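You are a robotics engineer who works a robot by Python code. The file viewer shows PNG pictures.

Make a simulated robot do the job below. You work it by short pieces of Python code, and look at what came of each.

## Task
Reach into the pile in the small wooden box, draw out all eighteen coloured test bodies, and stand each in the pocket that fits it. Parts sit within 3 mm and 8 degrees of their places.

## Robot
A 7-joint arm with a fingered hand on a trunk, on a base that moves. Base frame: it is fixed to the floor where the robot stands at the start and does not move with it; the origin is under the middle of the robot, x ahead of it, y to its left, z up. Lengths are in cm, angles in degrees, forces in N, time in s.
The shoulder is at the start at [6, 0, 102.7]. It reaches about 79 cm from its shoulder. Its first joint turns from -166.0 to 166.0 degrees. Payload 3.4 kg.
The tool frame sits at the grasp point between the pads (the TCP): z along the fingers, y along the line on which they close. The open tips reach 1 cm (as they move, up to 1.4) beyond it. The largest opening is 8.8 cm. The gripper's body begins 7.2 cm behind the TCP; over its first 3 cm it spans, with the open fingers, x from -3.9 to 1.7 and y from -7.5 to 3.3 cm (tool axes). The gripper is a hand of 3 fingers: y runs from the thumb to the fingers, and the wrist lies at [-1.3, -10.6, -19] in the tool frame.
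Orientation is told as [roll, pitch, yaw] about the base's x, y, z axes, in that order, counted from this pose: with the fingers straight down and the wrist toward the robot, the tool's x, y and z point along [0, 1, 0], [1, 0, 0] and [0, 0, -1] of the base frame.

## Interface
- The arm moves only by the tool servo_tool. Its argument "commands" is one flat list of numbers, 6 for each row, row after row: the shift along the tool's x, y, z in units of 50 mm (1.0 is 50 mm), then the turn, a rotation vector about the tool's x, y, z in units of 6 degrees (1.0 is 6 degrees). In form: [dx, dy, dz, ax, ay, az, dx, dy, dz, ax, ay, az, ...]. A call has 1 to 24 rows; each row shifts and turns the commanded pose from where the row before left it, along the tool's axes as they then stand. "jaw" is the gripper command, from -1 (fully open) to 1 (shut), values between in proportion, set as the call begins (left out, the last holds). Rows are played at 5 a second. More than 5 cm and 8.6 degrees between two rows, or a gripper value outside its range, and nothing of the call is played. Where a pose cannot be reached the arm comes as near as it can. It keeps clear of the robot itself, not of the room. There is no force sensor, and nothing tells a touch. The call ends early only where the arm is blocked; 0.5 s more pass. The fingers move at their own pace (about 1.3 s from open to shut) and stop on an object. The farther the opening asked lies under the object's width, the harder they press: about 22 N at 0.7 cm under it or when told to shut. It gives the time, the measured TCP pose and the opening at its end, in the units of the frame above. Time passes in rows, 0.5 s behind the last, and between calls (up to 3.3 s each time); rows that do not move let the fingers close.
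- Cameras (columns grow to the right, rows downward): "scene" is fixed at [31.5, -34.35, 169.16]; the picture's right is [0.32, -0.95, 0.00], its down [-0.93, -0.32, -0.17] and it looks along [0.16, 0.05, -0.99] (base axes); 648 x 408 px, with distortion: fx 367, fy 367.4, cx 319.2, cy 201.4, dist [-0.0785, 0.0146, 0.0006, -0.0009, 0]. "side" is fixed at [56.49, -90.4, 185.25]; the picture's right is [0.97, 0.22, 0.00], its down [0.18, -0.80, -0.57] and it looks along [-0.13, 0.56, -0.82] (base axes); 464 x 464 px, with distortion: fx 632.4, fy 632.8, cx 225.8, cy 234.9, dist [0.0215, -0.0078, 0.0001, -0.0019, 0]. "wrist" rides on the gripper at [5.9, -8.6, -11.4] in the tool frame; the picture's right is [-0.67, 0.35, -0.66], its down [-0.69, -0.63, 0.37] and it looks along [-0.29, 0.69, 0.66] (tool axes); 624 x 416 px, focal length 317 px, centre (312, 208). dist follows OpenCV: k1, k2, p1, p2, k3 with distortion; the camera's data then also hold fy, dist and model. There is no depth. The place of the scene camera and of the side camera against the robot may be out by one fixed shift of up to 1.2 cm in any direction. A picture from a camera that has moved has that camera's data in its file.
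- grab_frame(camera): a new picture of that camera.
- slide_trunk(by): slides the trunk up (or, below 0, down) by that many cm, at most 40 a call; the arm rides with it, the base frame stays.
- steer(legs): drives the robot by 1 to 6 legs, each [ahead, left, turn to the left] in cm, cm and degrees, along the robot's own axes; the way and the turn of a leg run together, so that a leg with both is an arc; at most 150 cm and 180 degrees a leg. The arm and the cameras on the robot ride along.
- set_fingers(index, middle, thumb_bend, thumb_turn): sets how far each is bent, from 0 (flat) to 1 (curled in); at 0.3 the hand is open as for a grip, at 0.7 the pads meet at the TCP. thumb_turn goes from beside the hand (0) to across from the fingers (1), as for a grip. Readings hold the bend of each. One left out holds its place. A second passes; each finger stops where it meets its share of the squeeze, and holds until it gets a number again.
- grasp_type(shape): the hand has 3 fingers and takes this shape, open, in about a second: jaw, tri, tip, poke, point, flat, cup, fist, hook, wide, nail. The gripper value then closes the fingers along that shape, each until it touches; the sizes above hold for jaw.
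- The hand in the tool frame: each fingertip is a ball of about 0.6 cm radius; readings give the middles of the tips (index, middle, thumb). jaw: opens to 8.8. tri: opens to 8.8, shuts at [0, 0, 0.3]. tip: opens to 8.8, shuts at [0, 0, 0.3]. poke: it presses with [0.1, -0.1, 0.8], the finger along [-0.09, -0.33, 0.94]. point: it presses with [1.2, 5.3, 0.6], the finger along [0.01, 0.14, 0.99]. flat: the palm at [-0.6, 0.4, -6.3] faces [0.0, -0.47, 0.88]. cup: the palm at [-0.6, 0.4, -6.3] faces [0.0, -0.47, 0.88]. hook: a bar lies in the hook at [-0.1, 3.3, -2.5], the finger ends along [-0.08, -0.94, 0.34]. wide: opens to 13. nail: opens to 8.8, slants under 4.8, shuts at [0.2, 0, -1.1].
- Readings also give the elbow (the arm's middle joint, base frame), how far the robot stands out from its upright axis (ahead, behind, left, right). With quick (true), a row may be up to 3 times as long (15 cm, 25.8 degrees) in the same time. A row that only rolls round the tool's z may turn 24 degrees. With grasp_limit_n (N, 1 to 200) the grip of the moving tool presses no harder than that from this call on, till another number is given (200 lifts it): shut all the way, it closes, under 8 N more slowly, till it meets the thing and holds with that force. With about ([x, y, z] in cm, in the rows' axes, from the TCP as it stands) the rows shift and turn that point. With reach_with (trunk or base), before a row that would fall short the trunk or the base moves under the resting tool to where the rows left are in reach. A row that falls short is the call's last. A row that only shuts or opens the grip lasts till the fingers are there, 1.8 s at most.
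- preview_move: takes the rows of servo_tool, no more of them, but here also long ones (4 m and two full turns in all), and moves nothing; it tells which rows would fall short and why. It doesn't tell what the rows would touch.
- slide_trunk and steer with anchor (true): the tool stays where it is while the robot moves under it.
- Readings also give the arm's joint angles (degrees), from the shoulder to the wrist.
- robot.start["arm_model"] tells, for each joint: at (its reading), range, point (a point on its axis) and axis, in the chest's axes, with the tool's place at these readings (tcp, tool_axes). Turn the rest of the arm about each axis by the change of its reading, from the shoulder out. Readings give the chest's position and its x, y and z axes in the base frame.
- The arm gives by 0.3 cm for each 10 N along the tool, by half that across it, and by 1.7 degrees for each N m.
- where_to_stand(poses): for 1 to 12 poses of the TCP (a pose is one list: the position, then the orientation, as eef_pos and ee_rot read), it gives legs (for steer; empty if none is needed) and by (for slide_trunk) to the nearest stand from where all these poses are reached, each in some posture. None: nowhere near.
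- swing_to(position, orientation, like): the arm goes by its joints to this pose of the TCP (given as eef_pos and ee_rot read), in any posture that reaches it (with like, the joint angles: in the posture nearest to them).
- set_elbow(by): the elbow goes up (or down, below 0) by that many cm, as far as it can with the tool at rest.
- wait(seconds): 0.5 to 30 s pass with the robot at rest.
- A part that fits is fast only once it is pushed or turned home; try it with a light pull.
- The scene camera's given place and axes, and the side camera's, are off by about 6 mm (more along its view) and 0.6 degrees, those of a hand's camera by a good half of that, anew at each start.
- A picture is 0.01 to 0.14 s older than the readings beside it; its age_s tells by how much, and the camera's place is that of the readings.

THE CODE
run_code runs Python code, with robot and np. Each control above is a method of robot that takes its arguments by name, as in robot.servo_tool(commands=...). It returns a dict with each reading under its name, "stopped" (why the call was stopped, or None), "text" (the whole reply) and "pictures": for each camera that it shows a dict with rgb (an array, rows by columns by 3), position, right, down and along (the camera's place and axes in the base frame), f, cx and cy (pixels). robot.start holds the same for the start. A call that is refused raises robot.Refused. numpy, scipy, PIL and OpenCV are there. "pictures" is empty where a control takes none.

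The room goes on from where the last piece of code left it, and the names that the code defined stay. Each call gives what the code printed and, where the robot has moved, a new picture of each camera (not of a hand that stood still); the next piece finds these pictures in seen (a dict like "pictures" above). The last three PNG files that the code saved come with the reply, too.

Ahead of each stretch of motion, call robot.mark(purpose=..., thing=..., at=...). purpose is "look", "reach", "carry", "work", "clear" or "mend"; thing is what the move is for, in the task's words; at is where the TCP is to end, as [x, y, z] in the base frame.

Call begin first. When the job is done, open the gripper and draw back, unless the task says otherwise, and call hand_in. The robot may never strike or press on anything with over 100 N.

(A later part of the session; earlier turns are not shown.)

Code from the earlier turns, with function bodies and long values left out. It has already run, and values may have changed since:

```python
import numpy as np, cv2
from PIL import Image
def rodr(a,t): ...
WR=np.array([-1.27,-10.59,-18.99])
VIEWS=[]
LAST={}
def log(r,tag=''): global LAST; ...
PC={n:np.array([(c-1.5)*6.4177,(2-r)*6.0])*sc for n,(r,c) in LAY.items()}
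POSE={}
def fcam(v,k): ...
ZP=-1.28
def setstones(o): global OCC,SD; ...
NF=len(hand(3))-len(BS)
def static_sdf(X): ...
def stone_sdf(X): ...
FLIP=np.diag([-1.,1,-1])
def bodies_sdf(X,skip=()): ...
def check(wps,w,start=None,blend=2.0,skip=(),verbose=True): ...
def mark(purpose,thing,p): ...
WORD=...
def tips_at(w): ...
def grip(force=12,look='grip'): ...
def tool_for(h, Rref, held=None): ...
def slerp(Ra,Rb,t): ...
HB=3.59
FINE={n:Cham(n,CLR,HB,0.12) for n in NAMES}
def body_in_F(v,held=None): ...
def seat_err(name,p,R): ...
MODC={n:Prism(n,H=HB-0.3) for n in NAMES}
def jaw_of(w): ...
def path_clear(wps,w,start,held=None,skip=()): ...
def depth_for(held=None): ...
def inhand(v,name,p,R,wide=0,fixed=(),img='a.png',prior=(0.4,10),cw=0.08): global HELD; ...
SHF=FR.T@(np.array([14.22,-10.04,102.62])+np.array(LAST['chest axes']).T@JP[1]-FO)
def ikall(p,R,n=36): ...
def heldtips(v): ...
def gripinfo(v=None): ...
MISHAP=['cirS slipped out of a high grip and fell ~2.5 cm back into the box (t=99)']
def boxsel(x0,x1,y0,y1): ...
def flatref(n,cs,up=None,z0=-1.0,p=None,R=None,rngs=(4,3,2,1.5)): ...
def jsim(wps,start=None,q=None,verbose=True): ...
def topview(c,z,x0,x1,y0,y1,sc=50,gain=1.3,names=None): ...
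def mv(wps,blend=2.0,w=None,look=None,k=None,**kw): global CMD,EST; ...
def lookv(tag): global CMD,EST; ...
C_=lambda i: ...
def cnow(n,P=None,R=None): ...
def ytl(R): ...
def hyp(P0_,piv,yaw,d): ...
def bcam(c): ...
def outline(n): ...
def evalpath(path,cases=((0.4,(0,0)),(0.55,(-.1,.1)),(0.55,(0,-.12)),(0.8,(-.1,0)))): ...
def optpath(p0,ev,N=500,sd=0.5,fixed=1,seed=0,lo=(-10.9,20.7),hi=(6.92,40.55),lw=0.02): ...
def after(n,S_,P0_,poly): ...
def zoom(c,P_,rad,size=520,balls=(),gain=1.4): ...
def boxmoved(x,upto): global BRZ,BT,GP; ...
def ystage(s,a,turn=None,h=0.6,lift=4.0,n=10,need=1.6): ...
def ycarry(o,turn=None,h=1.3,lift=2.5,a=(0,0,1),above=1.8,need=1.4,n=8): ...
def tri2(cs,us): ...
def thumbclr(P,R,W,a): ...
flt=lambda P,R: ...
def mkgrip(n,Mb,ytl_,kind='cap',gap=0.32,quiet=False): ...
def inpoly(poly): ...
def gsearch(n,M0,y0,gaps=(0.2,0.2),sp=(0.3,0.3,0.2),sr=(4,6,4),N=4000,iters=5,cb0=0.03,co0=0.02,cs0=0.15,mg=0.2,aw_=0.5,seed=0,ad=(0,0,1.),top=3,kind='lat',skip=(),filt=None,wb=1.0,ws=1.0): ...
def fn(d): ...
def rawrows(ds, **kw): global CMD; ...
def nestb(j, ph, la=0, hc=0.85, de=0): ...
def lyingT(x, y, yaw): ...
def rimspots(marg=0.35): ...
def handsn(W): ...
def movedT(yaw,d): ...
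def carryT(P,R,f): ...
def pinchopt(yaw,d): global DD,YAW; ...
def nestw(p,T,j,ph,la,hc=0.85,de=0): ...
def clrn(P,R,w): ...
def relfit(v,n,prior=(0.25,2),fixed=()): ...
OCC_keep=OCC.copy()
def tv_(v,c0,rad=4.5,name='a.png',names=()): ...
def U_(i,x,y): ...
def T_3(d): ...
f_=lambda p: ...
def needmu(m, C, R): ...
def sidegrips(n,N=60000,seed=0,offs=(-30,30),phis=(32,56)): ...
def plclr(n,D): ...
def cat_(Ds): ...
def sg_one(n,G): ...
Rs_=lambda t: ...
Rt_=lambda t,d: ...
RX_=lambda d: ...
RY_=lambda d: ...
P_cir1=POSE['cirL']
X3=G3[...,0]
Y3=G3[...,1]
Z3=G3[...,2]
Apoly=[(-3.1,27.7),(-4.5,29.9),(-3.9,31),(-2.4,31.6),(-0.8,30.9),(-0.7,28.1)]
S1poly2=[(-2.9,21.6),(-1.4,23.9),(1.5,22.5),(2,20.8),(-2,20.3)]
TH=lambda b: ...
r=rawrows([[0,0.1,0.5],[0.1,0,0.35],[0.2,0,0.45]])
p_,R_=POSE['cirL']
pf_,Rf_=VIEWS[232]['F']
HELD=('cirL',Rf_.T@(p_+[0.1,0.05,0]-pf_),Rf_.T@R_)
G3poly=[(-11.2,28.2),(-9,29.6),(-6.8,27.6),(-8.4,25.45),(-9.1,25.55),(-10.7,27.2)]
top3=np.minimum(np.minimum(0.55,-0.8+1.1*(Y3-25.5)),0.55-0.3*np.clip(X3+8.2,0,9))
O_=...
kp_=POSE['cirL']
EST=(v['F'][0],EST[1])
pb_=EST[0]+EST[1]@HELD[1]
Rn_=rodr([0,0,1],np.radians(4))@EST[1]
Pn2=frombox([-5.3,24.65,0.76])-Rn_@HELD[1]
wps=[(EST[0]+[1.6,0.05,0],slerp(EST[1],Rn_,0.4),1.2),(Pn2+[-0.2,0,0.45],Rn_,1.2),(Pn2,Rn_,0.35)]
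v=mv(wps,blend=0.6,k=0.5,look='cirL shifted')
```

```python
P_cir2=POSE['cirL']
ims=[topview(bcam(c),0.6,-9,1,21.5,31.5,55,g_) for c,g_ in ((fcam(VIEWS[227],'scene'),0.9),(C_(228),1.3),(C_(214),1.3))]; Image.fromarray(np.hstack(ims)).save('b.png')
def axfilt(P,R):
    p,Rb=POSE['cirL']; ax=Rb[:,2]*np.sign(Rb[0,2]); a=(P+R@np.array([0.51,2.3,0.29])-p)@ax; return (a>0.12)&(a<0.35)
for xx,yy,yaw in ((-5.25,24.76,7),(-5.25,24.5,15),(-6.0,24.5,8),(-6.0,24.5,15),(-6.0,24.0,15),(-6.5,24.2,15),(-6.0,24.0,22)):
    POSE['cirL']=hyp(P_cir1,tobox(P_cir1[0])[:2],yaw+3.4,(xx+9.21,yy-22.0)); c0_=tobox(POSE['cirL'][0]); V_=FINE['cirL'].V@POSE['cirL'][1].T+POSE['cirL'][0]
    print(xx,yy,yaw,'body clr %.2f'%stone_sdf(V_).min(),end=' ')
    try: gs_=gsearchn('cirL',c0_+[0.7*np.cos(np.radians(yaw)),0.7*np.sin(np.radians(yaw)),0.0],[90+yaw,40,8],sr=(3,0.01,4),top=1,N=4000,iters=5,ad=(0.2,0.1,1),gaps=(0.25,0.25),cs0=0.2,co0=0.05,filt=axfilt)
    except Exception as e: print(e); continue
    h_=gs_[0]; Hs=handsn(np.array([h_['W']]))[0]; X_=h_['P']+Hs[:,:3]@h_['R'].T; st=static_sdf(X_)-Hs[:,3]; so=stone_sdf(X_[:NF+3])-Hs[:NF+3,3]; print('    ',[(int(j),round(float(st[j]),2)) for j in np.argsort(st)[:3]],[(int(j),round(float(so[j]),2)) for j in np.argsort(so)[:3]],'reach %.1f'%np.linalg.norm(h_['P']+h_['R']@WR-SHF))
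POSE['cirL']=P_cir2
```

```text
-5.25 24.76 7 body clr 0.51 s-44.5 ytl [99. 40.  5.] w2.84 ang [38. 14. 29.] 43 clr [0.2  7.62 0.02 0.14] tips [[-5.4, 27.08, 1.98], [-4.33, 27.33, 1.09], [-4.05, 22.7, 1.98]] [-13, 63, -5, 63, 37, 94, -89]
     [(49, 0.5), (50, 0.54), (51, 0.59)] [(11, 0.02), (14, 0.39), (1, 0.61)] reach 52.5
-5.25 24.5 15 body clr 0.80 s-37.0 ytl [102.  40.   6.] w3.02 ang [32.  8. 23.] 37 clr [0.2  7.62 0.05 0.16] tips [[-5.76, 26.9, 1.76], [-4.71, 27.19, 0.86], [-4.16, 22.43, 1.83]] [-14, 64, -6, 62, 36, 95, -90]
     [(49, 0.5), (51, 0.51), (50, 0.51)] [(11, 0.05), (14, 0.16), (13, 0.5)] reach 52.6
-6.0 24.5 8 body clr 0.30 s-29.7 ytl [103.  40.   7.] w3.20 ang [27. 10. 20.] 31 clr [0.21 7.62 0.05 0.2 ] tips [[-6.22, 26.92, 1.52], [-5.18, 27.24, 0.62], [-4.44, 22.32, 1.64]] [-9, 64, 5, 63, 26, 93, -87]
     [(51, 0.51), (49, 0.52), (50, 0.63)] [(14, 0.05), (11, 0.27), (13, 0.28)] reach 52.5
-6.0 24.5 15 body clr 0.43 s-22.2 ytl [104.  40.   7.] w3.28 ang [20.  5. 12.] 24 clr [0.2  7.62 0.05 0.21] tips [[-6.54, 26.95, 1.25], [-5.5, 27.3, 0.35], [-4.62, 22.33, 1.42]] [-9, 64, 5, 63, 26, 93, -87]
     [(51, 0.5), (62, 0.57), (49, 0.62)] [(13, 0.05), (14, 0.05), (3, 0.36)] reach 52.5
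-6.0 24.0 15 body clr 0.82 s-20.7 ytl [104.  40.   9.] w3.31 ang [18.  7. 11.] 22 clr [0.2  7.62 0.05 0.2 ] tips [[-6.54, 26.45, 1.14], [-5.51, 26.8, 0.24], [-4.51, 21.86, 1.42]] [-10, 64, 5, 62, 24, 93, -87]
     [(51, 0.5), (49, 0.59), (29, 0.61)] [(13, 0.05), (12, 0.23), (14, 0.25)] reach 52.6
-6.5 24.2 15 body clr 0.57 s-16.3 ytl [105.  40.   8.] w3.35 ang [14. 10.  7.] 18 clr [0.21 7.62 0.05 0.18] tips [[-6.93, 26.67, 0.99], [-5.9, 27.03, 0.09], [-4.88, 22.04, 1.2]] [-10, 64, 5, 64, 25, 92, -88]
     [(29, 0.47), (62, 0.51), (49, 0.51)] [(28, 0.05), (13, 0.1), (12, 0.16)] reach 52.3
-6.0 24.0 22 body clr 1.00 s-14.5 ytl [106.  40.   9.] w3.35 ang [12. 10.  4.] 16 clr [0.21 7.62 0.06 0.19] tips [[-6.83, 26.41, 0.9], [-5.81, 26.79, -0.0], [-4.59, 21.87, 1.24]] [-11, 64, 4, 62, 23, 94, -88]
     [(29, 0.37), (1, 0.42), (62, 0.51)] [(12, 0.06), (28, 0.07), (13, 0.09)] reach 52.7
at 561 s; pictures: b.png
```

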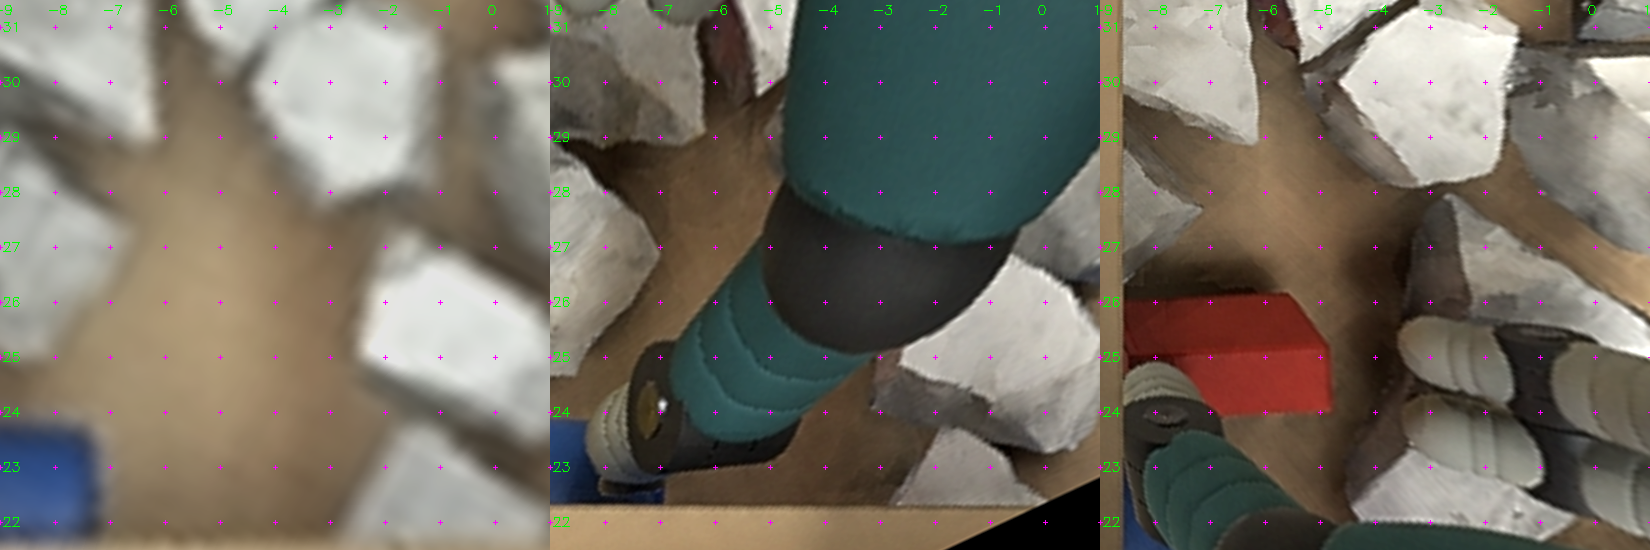

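```python
POSE['cirL']=hyp(P_cir1,tobox(P_cir1[0])[:2],18+3.4,(-6.3+9.21,24.15-22.0)); c0_=tobox(POSE['cirL'][0]); P_cirT=POSE['cirL']
def axfilt(P,R):
    p,Rb=POSE['cirL']; ax=Rb[:,2]*np.sign(Rb[0,2]); a=(P+R@np.array([0.51,2.3,0.29])-p)@ax; return (a>0.22)&(a<0.4)&(np.abs(R[:,:,1]@ax)<0.05)
for t_ in (40,42):
    gs_=gsearchn('cirL',c0_+[0.8,0.25,0.0],[108,t_,9],sr=(2,0.01,4),top=1,N=5000,iters=5,ad=(0.2,0.1,1),gaps=(0.25,0.25),cs0=0.15,co0=0.0,filt=axfilt); h_=gs_[0]
    p_,Rb_=POSE['cirL']; Rb_=Rb_ if Rb_[0,2]>0 else Rb_@FLIP; Pb_=(h_['Pc']-p_)@Rb_; Rbb_=Rb_.T@h_['R']; print('axial',(Pb_+tips_at(h_['w'])@Rbb_.T)[:,2].round(2),'phi %.0f'%np.degrees(np.arccos(-Rbb_[2,2])),'mu',needmu(MODC['cirL'],(Pb_+tips_at(h_['w'])@Rbb_.T)[None],Rbb_[None]))
    row=[]
    for yd in range(0,360,6):
        Sy=rodr([0,0,1],np.radians(yd)); P_=Sy@Pb_+np.r_[PC['cirL'],ZP+HB/2]; R_=Sy@Rbb_; Hs=handsn(np.array([h_['w']+0.8]))[0]; X=P_+Hs[:,:3]@R_.T
        st=static_sdf(X)-Hs[:,3]; bd=bodies_sdf(X[None],['cirL'])[0]-Hs[:,3]; c=min(st[3:NF].min(),st[NF+3:].min()-0.5,bd[:NF+3].min(),bd[NF+3:].min()-0.4)
        if c>0.25:
            qs_,cq_=ikall(P_,R_,48); k_=qs_[:,5]<0 if len(qs_) else []
            if np.any(k_): j=cq_[k_].argmin(); row.append('%d:%.1f t%.2f(%d;%d,%d,%d)'%(ytl(R_)[0],c,st[[0,1,2,NF,NF+1,NF+2]].min(),cq_[k_][j],*qs_[k_][j][4:]))
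    print(' '.join(row))
POSE['cirL']=P_cir2
```

```text
s-13.8 ytl [105.  40.   8.] w3.35 ang [12. 11.  4.] 16 clr [0.17 7.62 0.   0.18] tips [[-6.87, 26.62, 0.92], [-5.84, 26.97, 0.02], [-4.83, 21.98, 1.16]] [-10, 64, 5, 64, 25, 92, -88]
axial [0.23 1.31 0.72] phi 50 mu [10.9]
-75:0.4 t0.15(0;136,-79,-90) -15:0.3 t0.15(74;83,-57,-77) -9:0.5 t0.15(121;74,-56,-74) 98:0.5 t0.15(2;-112,-64,-48) 104:0.3 t0.15(0;-119,-65,-45) 152:0.4 t0.15(4;-148,-89,-49) 158:0.4 t0.15(10;-147,-94,-54) 164:0.5 t0.15(16;-145,-98,-60) 170:0.5 t0.15(17;-149,-100,-62) 176:0.5 t0.15(49;-152,-101,-64) -177:0.5 t0.15(75;-150,-104,-71) -171:0.5 t0.15(84;-153,-105,-73) -165:0.5 t0.15(118;-156,-105,-76)
s-21.5 ytl [102.  42.  11.] w3.29 ang [19.  5. 10.] 23 clr [0.15 7.62 0.   0.21] tips [[-6.87, 26.65, 1.12], [-5.86, 26.94, 0.18], [-4.96, 22.03, 1.49]] [-10, 64, 4, 62, 24, 94, -85]
axial [0.22 1.28 0.62] phi 48 mu [15.38]
-78:0.5 t0.15(0;137,-79,-88) -72:0.3 t0.15(0;133,-75,-88) -18:0.3 t0.15(73;84,-56,-75) -12:0.5 t0.15(120;75,-55,-72) 89:0.3 t0.15(34;-104,-63,-47) 95:0.5 t0.15(2;-112,-63,-44) 101:0.3 t0.15(0;-119,-64,-42) 155:0.3 t0.15(10;-147,-93,-51) 161:0.5 t0.15(16;-145,-98,-57) 167:0.6 t0.15(16;-149,-99,-59) 173:0.5 t0.15(48;-152,-100,-61) 179:0.5 t0.15(65;-150,-103,-68) -174:0.5 t0.15(78;-153,-104,-70) -168:0.5 t0.15(112;-151,-106,-77) -162:0.3 t0.15(111;-154,-106,-81)
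at 561 s; pictures: none, as the robot has not moved
```

```python
p_,Rb_=P_cir2; ax_=Rb_[:,2]*np.sign(Rb_[0,2]); pT_=P_cirT[0]; axT=P_cirT[1][:,2]*np.sign(P_cirT[1][0,2]); dy_=np.arctan2(axT[1],axT[0])-np.arctan2(ax_[1],ax_[0]); print(np.degrees(dy_))
Rm_=rodr(axT,np.radians(-6))@rodr([0,0,1],dy_); Rn_=Rm_@EST[1]; Pn2=pT_+Rm_@(EST[0]-p_); print(ytl(EST[1]).round(),ytl(Rn_).round(),tobox(Pn2))
HELD=('cirL',EST[1].T@(p_-EST[0]),EST[1].T@Rb_); others=['cirL']; print(clrn(Pn2,Rn_,3.4),clrn(Pn2,Rn_,4.2))
wps=[((EST[0]+Pn2)/2+[0,0,0.15],slerp(EST[1],Rn_,0.5),0.6),(Pn2,Rn_,0.5)]; c_=check(wps,3.4,blend=0.4); assert c_>0.35 and ytl(Rn_)[2]>2
mark('carry',WORD['cirL'],Pn2); v=mv(wps,blend=0.4,k=0.7,look='cirL shifted'); print(v['tips'].tolist())
POSE['cirL']=P_cirT; flatref('cirL',[v['cam'],fcam(v,'side'),fcam(v,'scene')],rngs=(8,6,4,3,2,1.5)); print(tobox(POSE['cirL'][0])); tv_(v,[-6,24.3,1.0],4.5,names=['cirL'])
```

```text
11.313389706279967
[93.  8. -2.] [103.   8.   4.] [-6.13 24.5   1.8 ]
near 0.89@21 far 3.05@39 bodies 3.80@71 near 0.87@21 far 3.05@39 bodies 3.80@71
{'static': '0.75@0/15 s21', 'bodies': '3.80@0/15 s68', 'stones': '0.54@14/15 s0', 'held': [0.1, 0.1, -0.0]}
rows 3 t 562.2 at [-4.02 26.73  1.68] err [ 0.13  0.08 -0.12] deg 0.53 w 3.57 q [-10, 36, 1, 103, -141, -57, 64]
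loc n=110/141 F [-4.03 26.8   1.7 ] vs reading [ 0.08 -0.03  0.03] sd [0.02 0.03 0.03]
view 235 true-est [ 0.11  0.15 -0.09] true-CMD [ 0.13  0.17 -0.09]
[[0.52, 1.51, 0.47], [-0.91, 2.91, 0.27], [-0.04, -2.71, 0.25]]
cirL [-4.22 26.37  0.73] moved [0.1  0.07 0.  ] axis [ 0.95  0.32 -0.  ] [(38, 124), (6, 126), (0, 126)]
[-6.21 24.22  0.73]
at 562 s; pictures: scene, wrist, side, a.png
```

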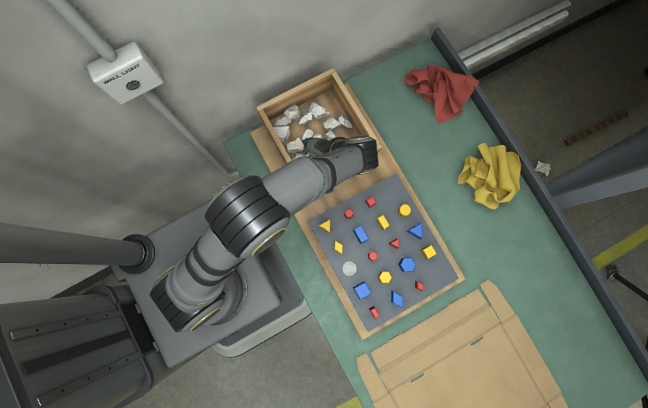

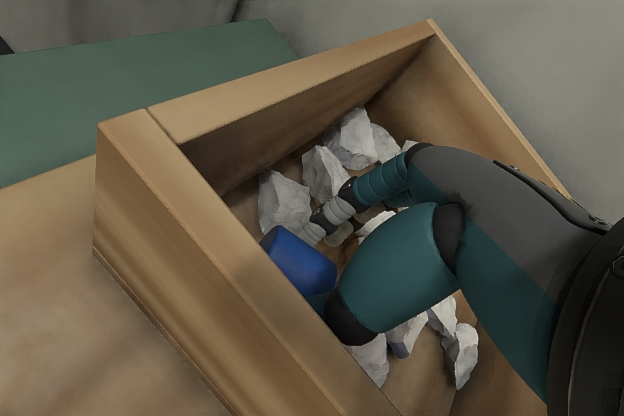

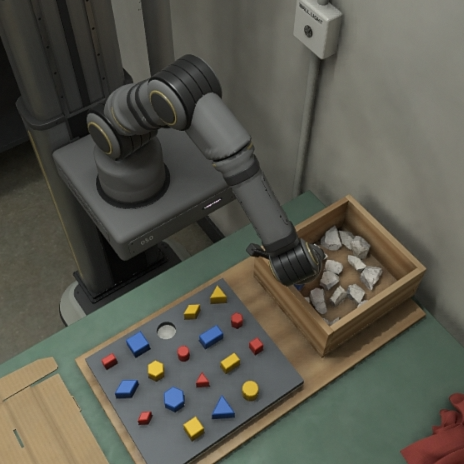

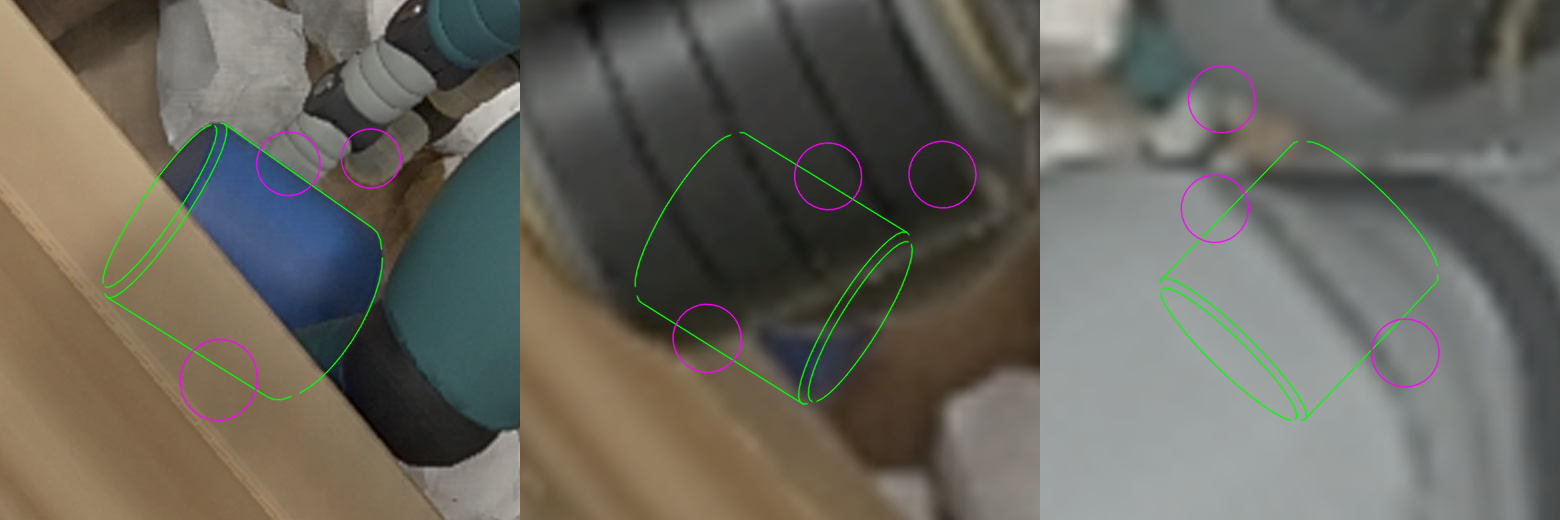

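```python
c0_=tobox(POSE['cirL'][0]); gs_=gsearchn('cirL',c0_+[0.8,0.25,0.0],[107,40,9],sr=(2,0.01,4),top=2,N=6000,iters=6,ad=(0.2,0.1,1),gaps=(0.4,0.4),cs0=0.17,co0=-0.15,filt=axfilt); g=gs_[0]
Hs=handsn(np.array([g['W']]))[0]; X_=g['P']+Hs[:,:3]@g['R'].T; st=static_sdf(X_)-Hs[:,3]; so=stone_sdf(X_[:NF+3])-Hs[:NF+3,3]; print([(int(j),round(float(st[j]),2)) for j in np.argsort(st)[:5]],[(int(j),round(float(so[j]),2),tobox(X_[j]).round(1).tolist()) for j in np.argsort(so)[:4]])
wps=[(EST[0]*0.5+g['P']*0.5+[0,0,0.35],slerp(EST[1],g['R'],0.55),1.0),(g['P']+[0,0,0.3],g['R'],0.8)]; HELD=None; check(wps,g['W'],blend=0.4); jsim(wps); print(g['W'],path_clear(wps,g['W'],EST,None)[0].round(2))
ims=[topview(bcam(c),z,-6,0,26,32,62,g_) for z in (0.5,1.1) for c,g_ in ((C_(211),1.3),(C_(216),1.3),(fcam(VIEWS[227],'scene'),0.9),(fcam(VIEWS[227],'side'),1.1))]
Image.fromarray(np.vstack([np.hstack(ims[:4]),np.hstack(ims[4:])])).save('b.png')
```

```text
s-13.3 ytl [103.  40.   9.] w3.35 ang [11. 11.  3.] 15 clr [ 0.19  7.62 -0.15  0.33] tips [[-6.82, 26.84, 0.85], [-5.78, 27.17, -0.05], [-4.75, 21.9, 1.2]] [-10, 63, 5, 64, 25, 92, -87]
s-13.3 ytl [103.  40.   9.] w3.35 ang [11. 11.  3.] 15 clr [ 0.17  7.62 -0.14  0.33] tips [[-6.82, 26.84, 0.87], [-5.78, 27.17, -0.04], [-4.74, 21.9, 1.19]] [-10, 63, 5, 64, 25, 92, -87]
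[(29, 0.32), (1, 0.38), (49, 0.49), (62, 0.51), (51, 0.58)] [(13, -0.15, [-4.6, 29.1, 1.6]), (28, -0.09, [-7.2, 27.1, 0.5]), (12, -0.03, [-4.3, 29.6, 2.0]), (0, 0.13, [-6.8, 26.8, 0.9])]
{'static': '0.67@24/25 s46', 'bodies': '0.17@0/25 s2', 'stones': '0.07@24/25 s13'}
jsim step 9 travel [4, 27, 4, 39, 8, 37, 27] end [-14, 63, -3, 64, -149, -94, 90] margin 15 |q6|min 57 arm clr 2.0 elbow [-14.  17.  32.]
4.148651902047593 [0.22 0.29 0.35 0.36 0.38 0.38]
at 562 s; pictures: b.png
```

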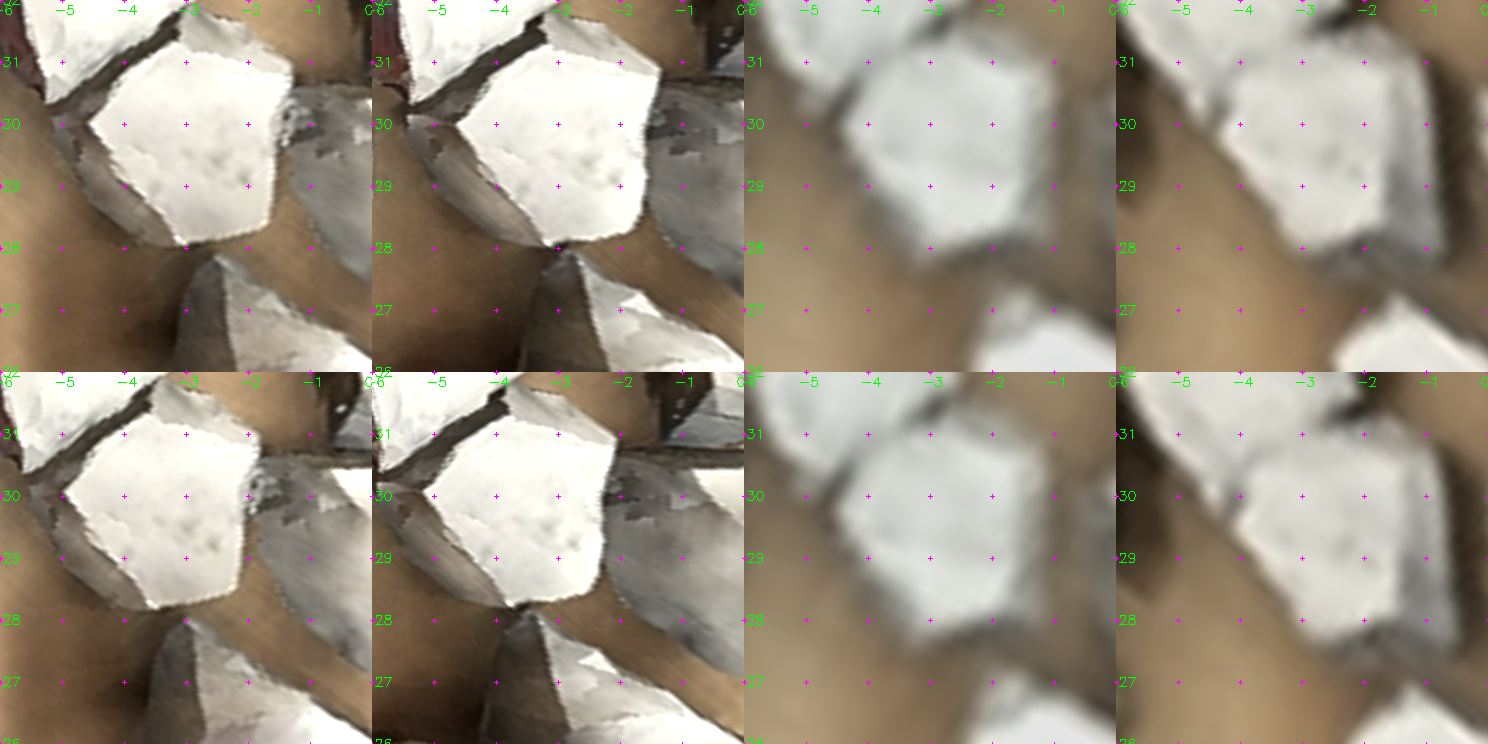

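```python
TARGET='cirL'; mark('reach',WORD['cirL'],g['P']); r=log(robot.servo_tool(commands=[0.]*6,jaw=jaw_of(4.2))); print(r['width'],r['fingertips'])
wps=[(EST[0]*0.5+g['P']*0.5+[0,0,0.35],slerp(EST[1],g['R'],0.55),1.0),(g['P']+[0,0,0.15],g['R'],0.8)]
v=mv(wps,blend=0.4,k=0.5,look='at cirL'); print(tobox(v['F'][0]+v['tips']@v['F'][1].T).round(2).tolist(),v['tips'].tolist())
flatref('cirL',[v['cam'],fcam(v,'side'),fcam(v,'scene')],rngs=(8,6,4,3,2,1.5)); print(tobox(POSE['cirL'][0])); cnow('cirL'); tv_(v,[-6,24.3,1.0],4.5,names=['cirL'])
```

```text
4.24 [[0.43, 2.57, 0.42], [-0.88, 2.79, 0.28], [0.05, -2.83, 0.15]]
rows 5 t 564.9 at [-3.36 26.79  1.23] err [0.09 0.12 0.02] deg 0.35 w 4.25 q [-16, 64, -6, 62, -147, -94, 90]
loc n=99/143 F [-3.39 26.74  1.25] vs reading [ 0.04 -0.04  0.06] sd [0.04 0.01 0.02]
view 236 true-est [0.06 0.06 0.04] true-CMD [0.11 0.13 0.  ]
[[-6.83, 26.9, 0.92], [-5.74, 27.19, 0.11], [-4.61, 21.84, 1.38]] [[0.47, 2.68, 0.42], [-0.91, 2.7, 0.31], [-0.01, -2.84, 0.27]]
cirL [-4.16 26.08  0.73] moved [ 0.06 -0.29  0.  ] axis [0.94 0.35 0.  ] [(58, 124), (17, 126), (0, 126)]
[-6.15 23.93  0.73]
w 3.32 ang [17.  6.  9.] contacts [[-4.56, 28.35, 1.14], [-3.53, 28.71, 0.23], [-2.75, 24.23, 1.35]]
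at 565 s; pictures: scene, wrist, side, a.png
```

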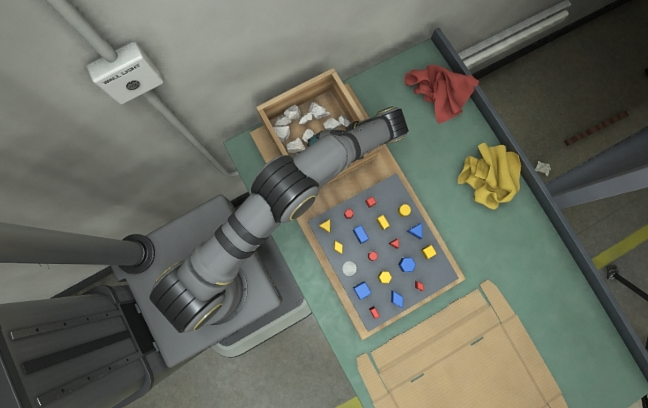

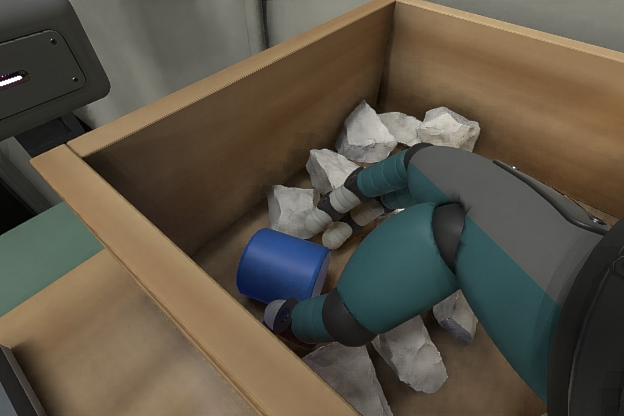

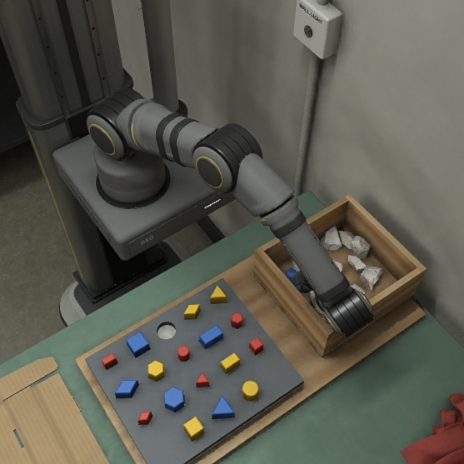

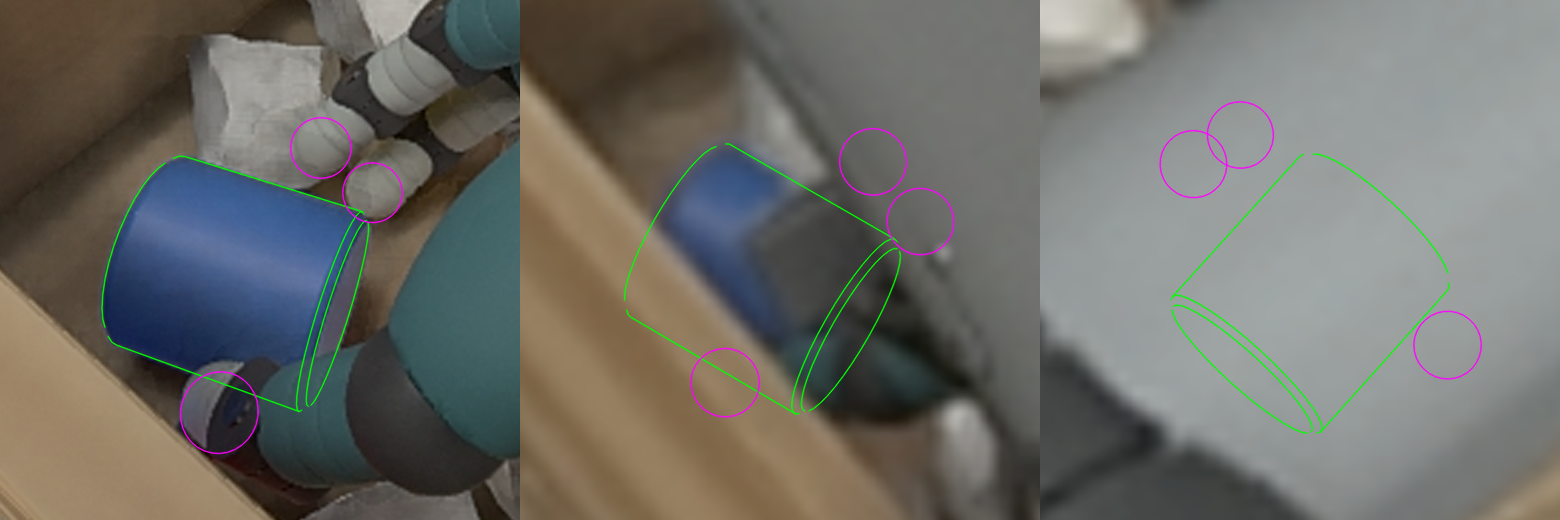

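```python
others=['cirL']; d_=np.array([-0.16,-0.06,-0.17]); Pt_=v['F'][0]+d_; Hs=handsn(np.array([4.2]))[0]; st=static_sdf(Pt_+Hs[:,:3]@v['F'][1].T)-Hs[:,3]; print([(int(j),round(float(st[j]),2)) for j in np.argsort(st)[:5]]); cnow('cirL',Pt_,v['F'][1])
assert st.min()>0.25
r=rawrows([d_]); v=grip(8); print(tobox(v['F'][0]+v['tips']@v['F'][1].T).round(2).tolist())
Tm_=heldtips(v); p_,Rb_=POSE['cirL']; pf_,Rf_=v['F']; ph_=Rf_.T@(p_-pf_); ph_[1]=(Tm_[:2,1].mean()+Tm_[2,1])/2; inhand(v,'cirL',ph_,Rf_.T@Rb_,wide=6,cw=0.2,prior=(0.3,6),fixed=('side',)); gripinfo(v)
```

```text
[(29, 0.34), (1, 0.39), (49, 0.51), (62, 0.55), (63, 0.64)]
w 3.35 ang [13. 10.  5.] contacts [[-4.73, 28.32, 0.96], [-3.68, 28.61, 0.07], [-2.9, 24.14, 1.18]]
t 565.4 None [-3.39 26.77  1.18] [[0.47, 2.68, 0.42], [-0.91, 2.7, 0.31], [-0.01, -2.84, 0.27]]
grip t 567.3 w 2.86 [[0.61, 2.04, 0.37], [-0.91, 2.13, 0.28], [-0.02, -2.21, 0.27]] [0.57, 0.57, 0.56, 1.0]
loc n=97/147 F [-3.52 26.69  1.12] vs reading [ 0.09 -0.02 -0.04] sd [0.04 0.01 0.02]
view 237 true-est [-0.13 -0.05 -0.14] true-CMD [0.14 0.14 0.04]
[[-6.83, 26.24, 0.99], [-5.67, 26.62, 0.07], [-4.94, 22.39, 1.16]]
inhand [ 0.45 -0.01  0.83] shift [ 0.12 -0.12 -0.02] rot [-0.26 -1.89 -2.56] [(67, 124), (20, 126)] gaps [ 0.12  0.08 -0.11]
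tips in body [[-0.82, -2.28, 0.44], [-1.6, -1.77, 1.49], [1.22, 1.83, 0.63]] axis in tool [-0.74  0.05 -0.67] tips [[0.61, 2.04, 0.37], [-0.91, 2.13, 0.28], [-0.02, -2.21, 0.27]]
at 567 s; pictures: scene, wrist, side, a.png
```

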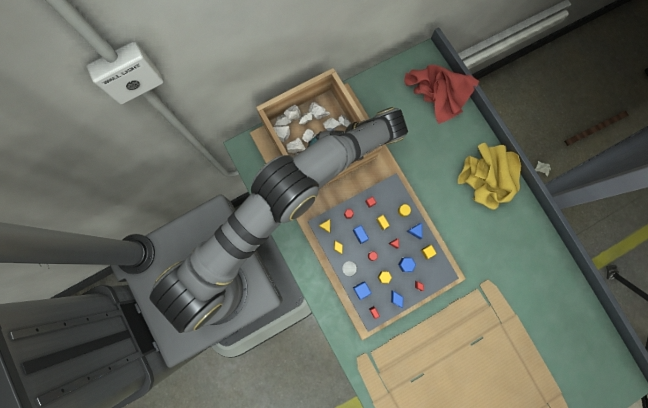

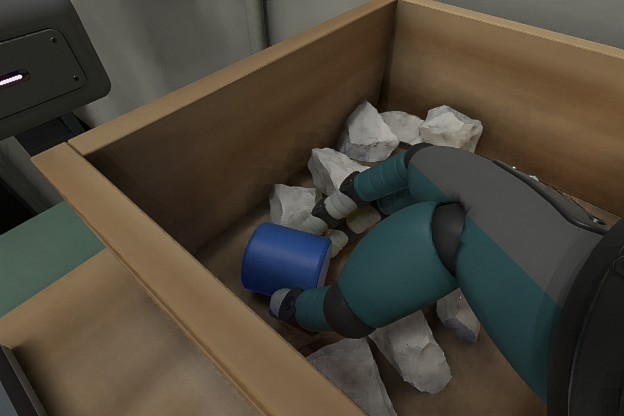

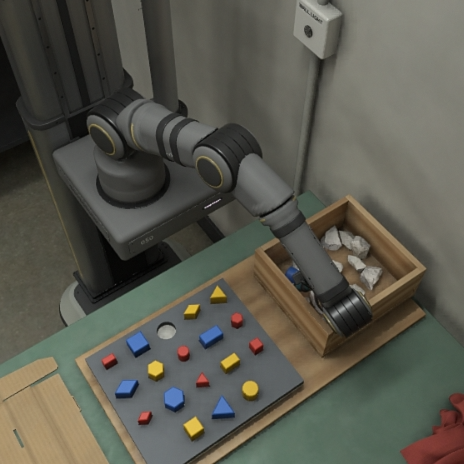

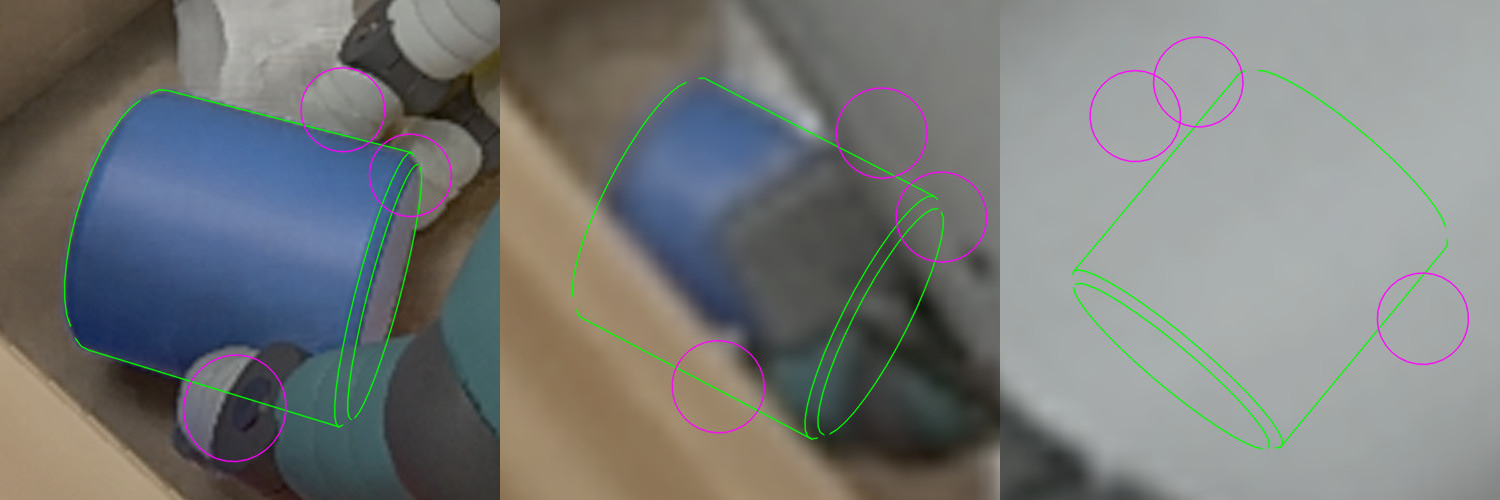

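```python
def cir_opts(yds,depth=None):
    n,ph,Rh=HELD; e=-np.sign(Rh[2,2]); Rb0=np.eye(3) if e>0 else FLIP; dp=depth_for() if depth is None else depth; R0_=Rb0@Rh.T; y0=ytl(R0_)[0]; out=[]
    for yd in yds:
        R_=rodr([0,0,1],np.radians(yd-y0))@R0_; P_=np.r_[PC[n],dp+HB/2]-R_@ph; cs=[]
        for w_ in (3.3,4.1):
            Hs=handsn(np.array([w_]))[0]; X=P_+Hs[:,:3]@R_.T; st=static_sdf(X)-Hs[:,3]; bd=bodies_sdf(X[None],[n])[0]-Hs[:,3]; cs.append((st[:NF+3].min(),st[NF+3:].min(),bd[:NF+3].min(),bd[NF+3:].min()))
        cs=np.min(cs,0); qs_,cq_=ikall(P_,R_,72); k_=qs_[:,5]<0 if len(qs_) else []
        if np.any(k_): j=cq_[k_].argmin(); out.append(dict(P=P_,R=R_,q=qs_[k_][j],yd=yd)); print(yd,ytl(R_).round(),cs.round(2),qs_[k_][j].round().astype(int).tolist(),round(cq_[k_][j]))
    return out
os_=cir_opts((88,92,96,100,104,155,160,165,170)); print(depth_for())
```

```text
88 [ 88. -47.  -4.] [0.43 1.37 0.45 3.8 ] [51, 31, -4, 135, -109, -66, -44] 3
92 [ 92. -47.  -4.] [0.43 2.02 0.33 3.8 ] [54, 32, -2, 132, -114, -66, -42] 1
96 [ 96. -47.  -4.] [0.43 2.78 0.22 3.8 ] [56, 33, 1, 129, -119, -67, -40] 0
100 [100. -47.  -4.] [0.43 3.59 0.14 3.8 ] [57, 34, 3, 126, -123, -67, -39] 2
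104 [104. -47.  -4.] [0.43 3.8  0.08 3.8 ] [50, 36, -4, 124, -124, -72, -40] 2
155 [155. -47.  -4.] [0.43 3.28 0.49 3.8 ] [26, 52, -17, 91, -148, -98, -51] 12
160 [160. -47.  -4.] [0.43 3.24 0.69 3.8 ] [25, 54, -17, 89, -151, -100, -52] 21
165 [165. -47.  -4.] [0.43 3.23 0.94 1.12] [20, 56, -22, 86, -150, -103, -57] 39
170 [170. -47.  -4.] [0.43 3.23 1.2  1.33] [18, 57, -22, 84, -153, -104, -59] 58
-1.22
at 567 s; pictures: none, as the robot has not moved
```

```python
o=[x for x in os_ if x['yd']==160][0]; EST=(v['F'][0],EST[1])
wps=ycarry(o,h=1.0,lift=4.0,a=(0.1,0.22,1),above=2.0,need=1.6,n=9,turn=1); print([(p[0].round(1).tolist(),ytl(p[1]).round().astype(int).tolist()) for p in wps]); print(path_clear(wps,3.3,EST,HELD)[0].round(1))
```

```text
ytransit cost 47 [ 0.3 -0.3  4.4 -1.4  9.4  2.6 -9.3 -0.5] zmax 14.5 [  26.   47.  -16.   91. -153. -103.  -50.]
{'static': '0.64@0/90 s46', 'bodies': '3.80@0/90 s68', 'stones': '0.11@0/90 s13', 'held': [0.7, 2.5, 2.2, 1.7, 2.4, 2.9, 3.5, 3.8, 4.3, 5.3, 6.7, 8.4, 7.5, 6.3, 2.8, 1.8, 1.9, 1.0]}
jsim step 12 travel [54, 45, 7, 34, 17, 12, 138] end [36, 49, -2, 90, -159, -99, -45] margin 5 |q6|min 94 arm clr 2.0 elbow [-21.  -2.  38.]
every row is in reach
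rows 18
[([-3.4, 26.9, 2.1], [103, 40, 9]), ([-3.1, 27.5, 5.0], [103, 40, 9]), ([-1.9, 25.7, 11.9], [114, 24, 3]), ([-1.1, 23.1, 14.0], [122, 14, -1]), ([-0.7, 20.1, 14.5], [128, 4, -5]), ([-0.9, 17.0, 14.1], [134, -5, -8]), ([-1.6, 13.7, 12.9], [140, -14, -9]), ([-2.9, 10.3, 11.4], [145, -22, -9]), ([-4.7, 6.9, 9.6], [150, -31, -8]), ([-6.9, 3.4, 7.6], [155, -39, -6]), ([-9.4, -0.3, 5.7], [160, -47, -4]), ([-9.4, -0.3, 3.7], [160, -47, -4])]
[0.3 0.6 1.  1.9 2.2 2.4 1.8 1.7 2.5 2.6 2.9 3.4 3.5 3.7 3.8 3.8 3.8 3.8 3.8 3.8 3.8 3.8 3.8 3.8 3.8 3.8 3.8 3.6 3.1 2.6 2.  1.8 2.4 2.3 1.7 1. ]
at 567 s; pictures: scene, wrist, side
```

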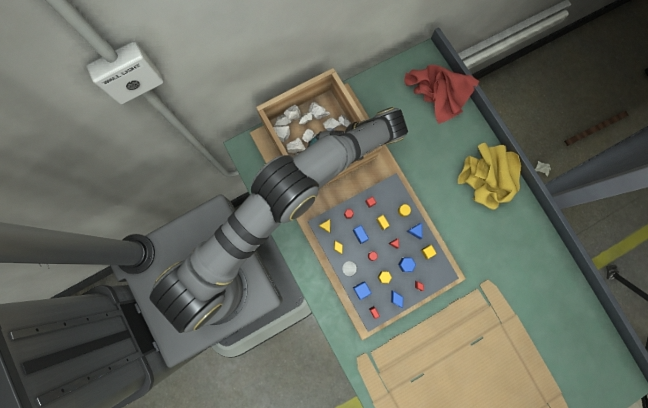

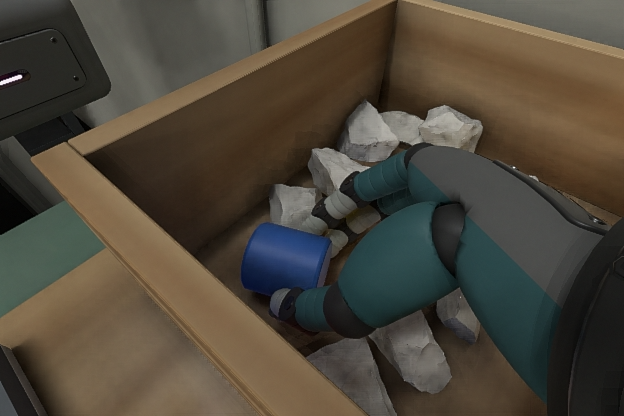

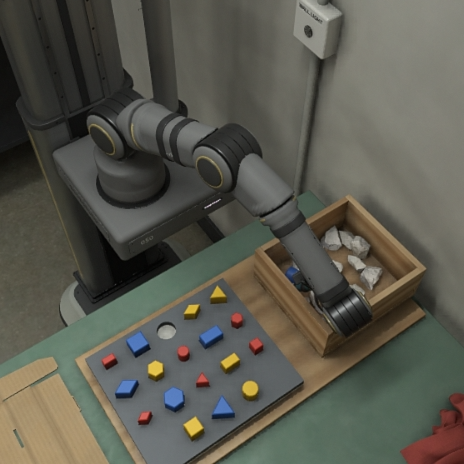

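```python
mark('carry',WORD['cirL'],o['P']); h0_=HELD
v=mv([(EST[0]+np.array([0.1,0.22,1])*1.6,EST[1],1.0)],blend=1,k=1,look='lifted cirL'); inhand(v,*HELD,wide=0,cw=0.2,prior=(0.3,6),fixed=('side',)); gripinfo(v); print(v['width'])
```

```text
rows 3 t 568.4 at [-3.29 27.07  2.78] err [0.08 0.03 0.06] deg 0.12 w 2.85 q [-16, 62, -6, 62, -147, -96, 90]
loc n=115/158 F [-3.24 26.94  2.7 ] vs reading [ 0.09 -0.12 -0.07] sd [0.03 0.01 0.02]
view 238 true-est [ 0.13 -0.1  -0.02] true-CMD [0.26 0.04 0.02]
inhand [0.44 0.03 0.9 ] shift [-0.01  0.03  0.07] rot [ 0.37  0.11 -0.31] [(71, 124), (29, 126)] gaps [ 0.09  0.02 -0.06]
tips in body [[-0.75, -2.27, 0.5], [-1.52, -1.76, 1.55], [1.29, 1.84, 0.65]] axis in tool [-0.74  0.06 -0.67] tips [[0.61, 2.04, 0.37], [-0.91, 2.13, 0.28], [-0.02, -2.21, 0.27]]
2.85
at 568 s; pictures: scene, wrist, side, a.png
```

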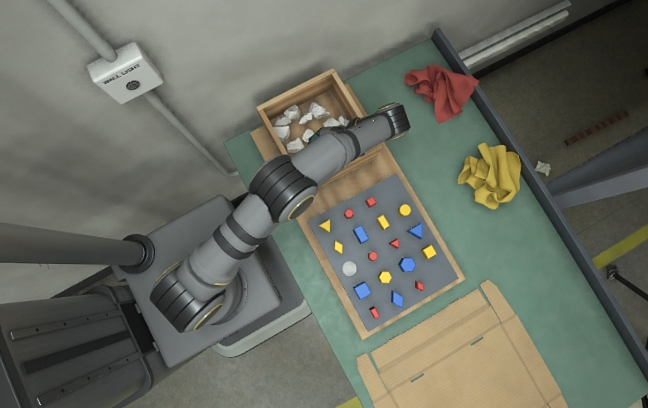

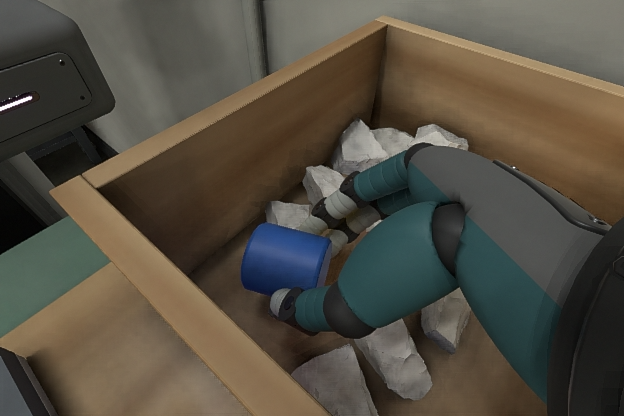

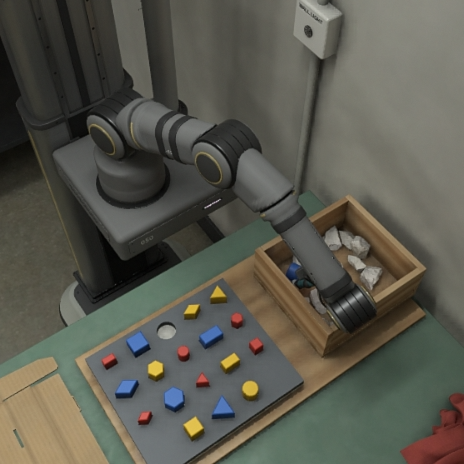

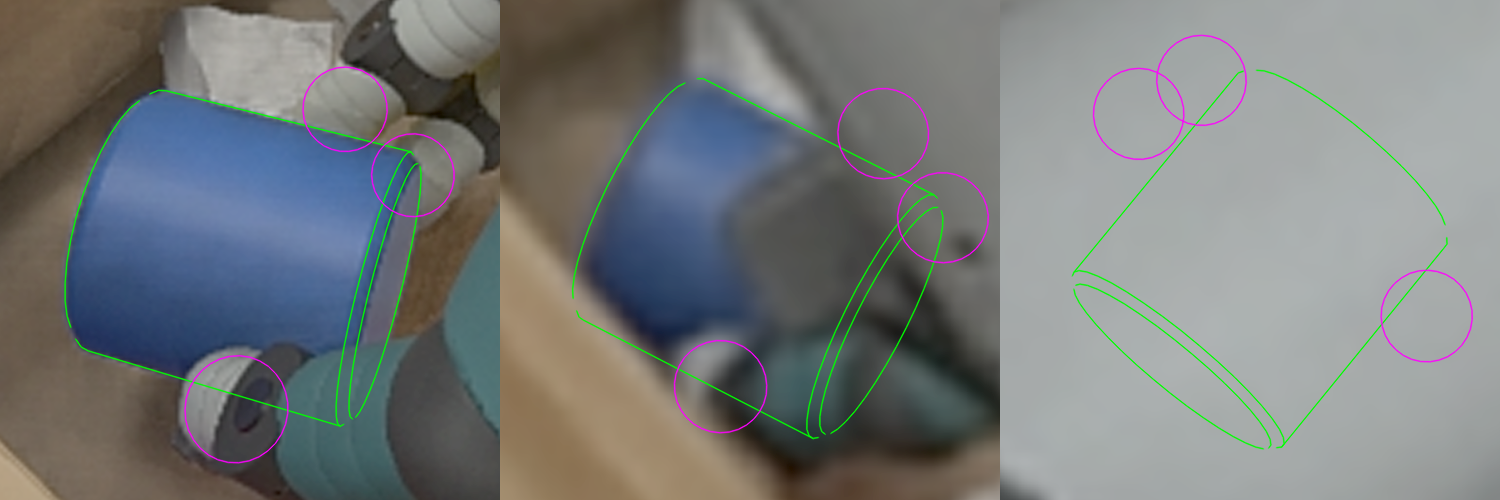

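```python
Ph,Rh=tool_for(1.0,o['R']); dzs=[0,0,-0.8,-1.2,-1.4,-1.3,-1.0,-0.5,0]
wps2=[(wps[1][0],wps[1][1],2.5)]+[(p[0]+[0,0,d],p[1]) for p,d in zip(wps[2:-2],dzs[1:])]+[(Ph+[0,0,2.0],Rh),(Ph,Rh,2.0)]; c_=path_clear(wps2,3.3,EST,HELD)[0]; print(c_.round(1)); w_,Q_=jsim(wps2)
assert c_.min()>0.9 and w_<15
v=mv(wps2,look='hover cirL'); inhand(v,*HELD,wide=6,cw=0.2,prior=(0.3,8),fixed=('side','scene')); gripinfo(v); seat_err('cirL',*body_in_F(v))
```

```text
[2.  2.2 2.4 1.8 1.7 2.5 2.3 2.3 2.6 2.5 2.6 2.8 3.  3.5 3.8 3.8 3.8 3.8 3.8 3.8 3.8 3.8 3.8 3.8 3.1 2.9 2.5 2.  1.8 2.4 2.3 1.7 1. ]
jsim step 12 travel [53, 42, 6, 34, 15, 12, 136] end [36, 49, -2, 89, -159, -99, -44] margin 5 |q6|min 93 arm clr 2.0 elbow [-21.  -2.  38.]
rows 17 t 572.6 at [-9.6  -0.37  3.79] err [-0.24 -0.    0.06] deg 0.31 w 2.97 q [34, 49, -4, 90, -158, -99, -45]
loc n=186/289 F [-9.44 -0.36  3.89] vs reading [0.22 0.02 0.07] sd [0.02 0.03 0.02]
view 239 true-est [-0.07  0.01  0.16] true-CMD [0.01 0.02 0.17]
inhand [ 0.45 -0.07  0.8 ] shift [ 0.   -0.09 -0.09] rot [-1.04 -1.99  0.38] [(83, 124), (74, 126), (59, 124)] gaps [ 0.04  0.03 -0.03]
tips in body [[-0.82, -2.19, 0.41], [-1.64, -1.67, 1.43], [1.24, 1.91, 0.63]] axis in tool [-0.71  0.04 -0.7 ] tips [[0.53, 1.91, 0.29], [-0.96, 1.99, 0.27], [0.02, -2.35, 0.15]]
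cirL foot off [-0.01 -0.05] foot z 1.21 tilt 1.6 yaw 0.0
at 573 s; pictures: scene, wrist, side, a.png
```

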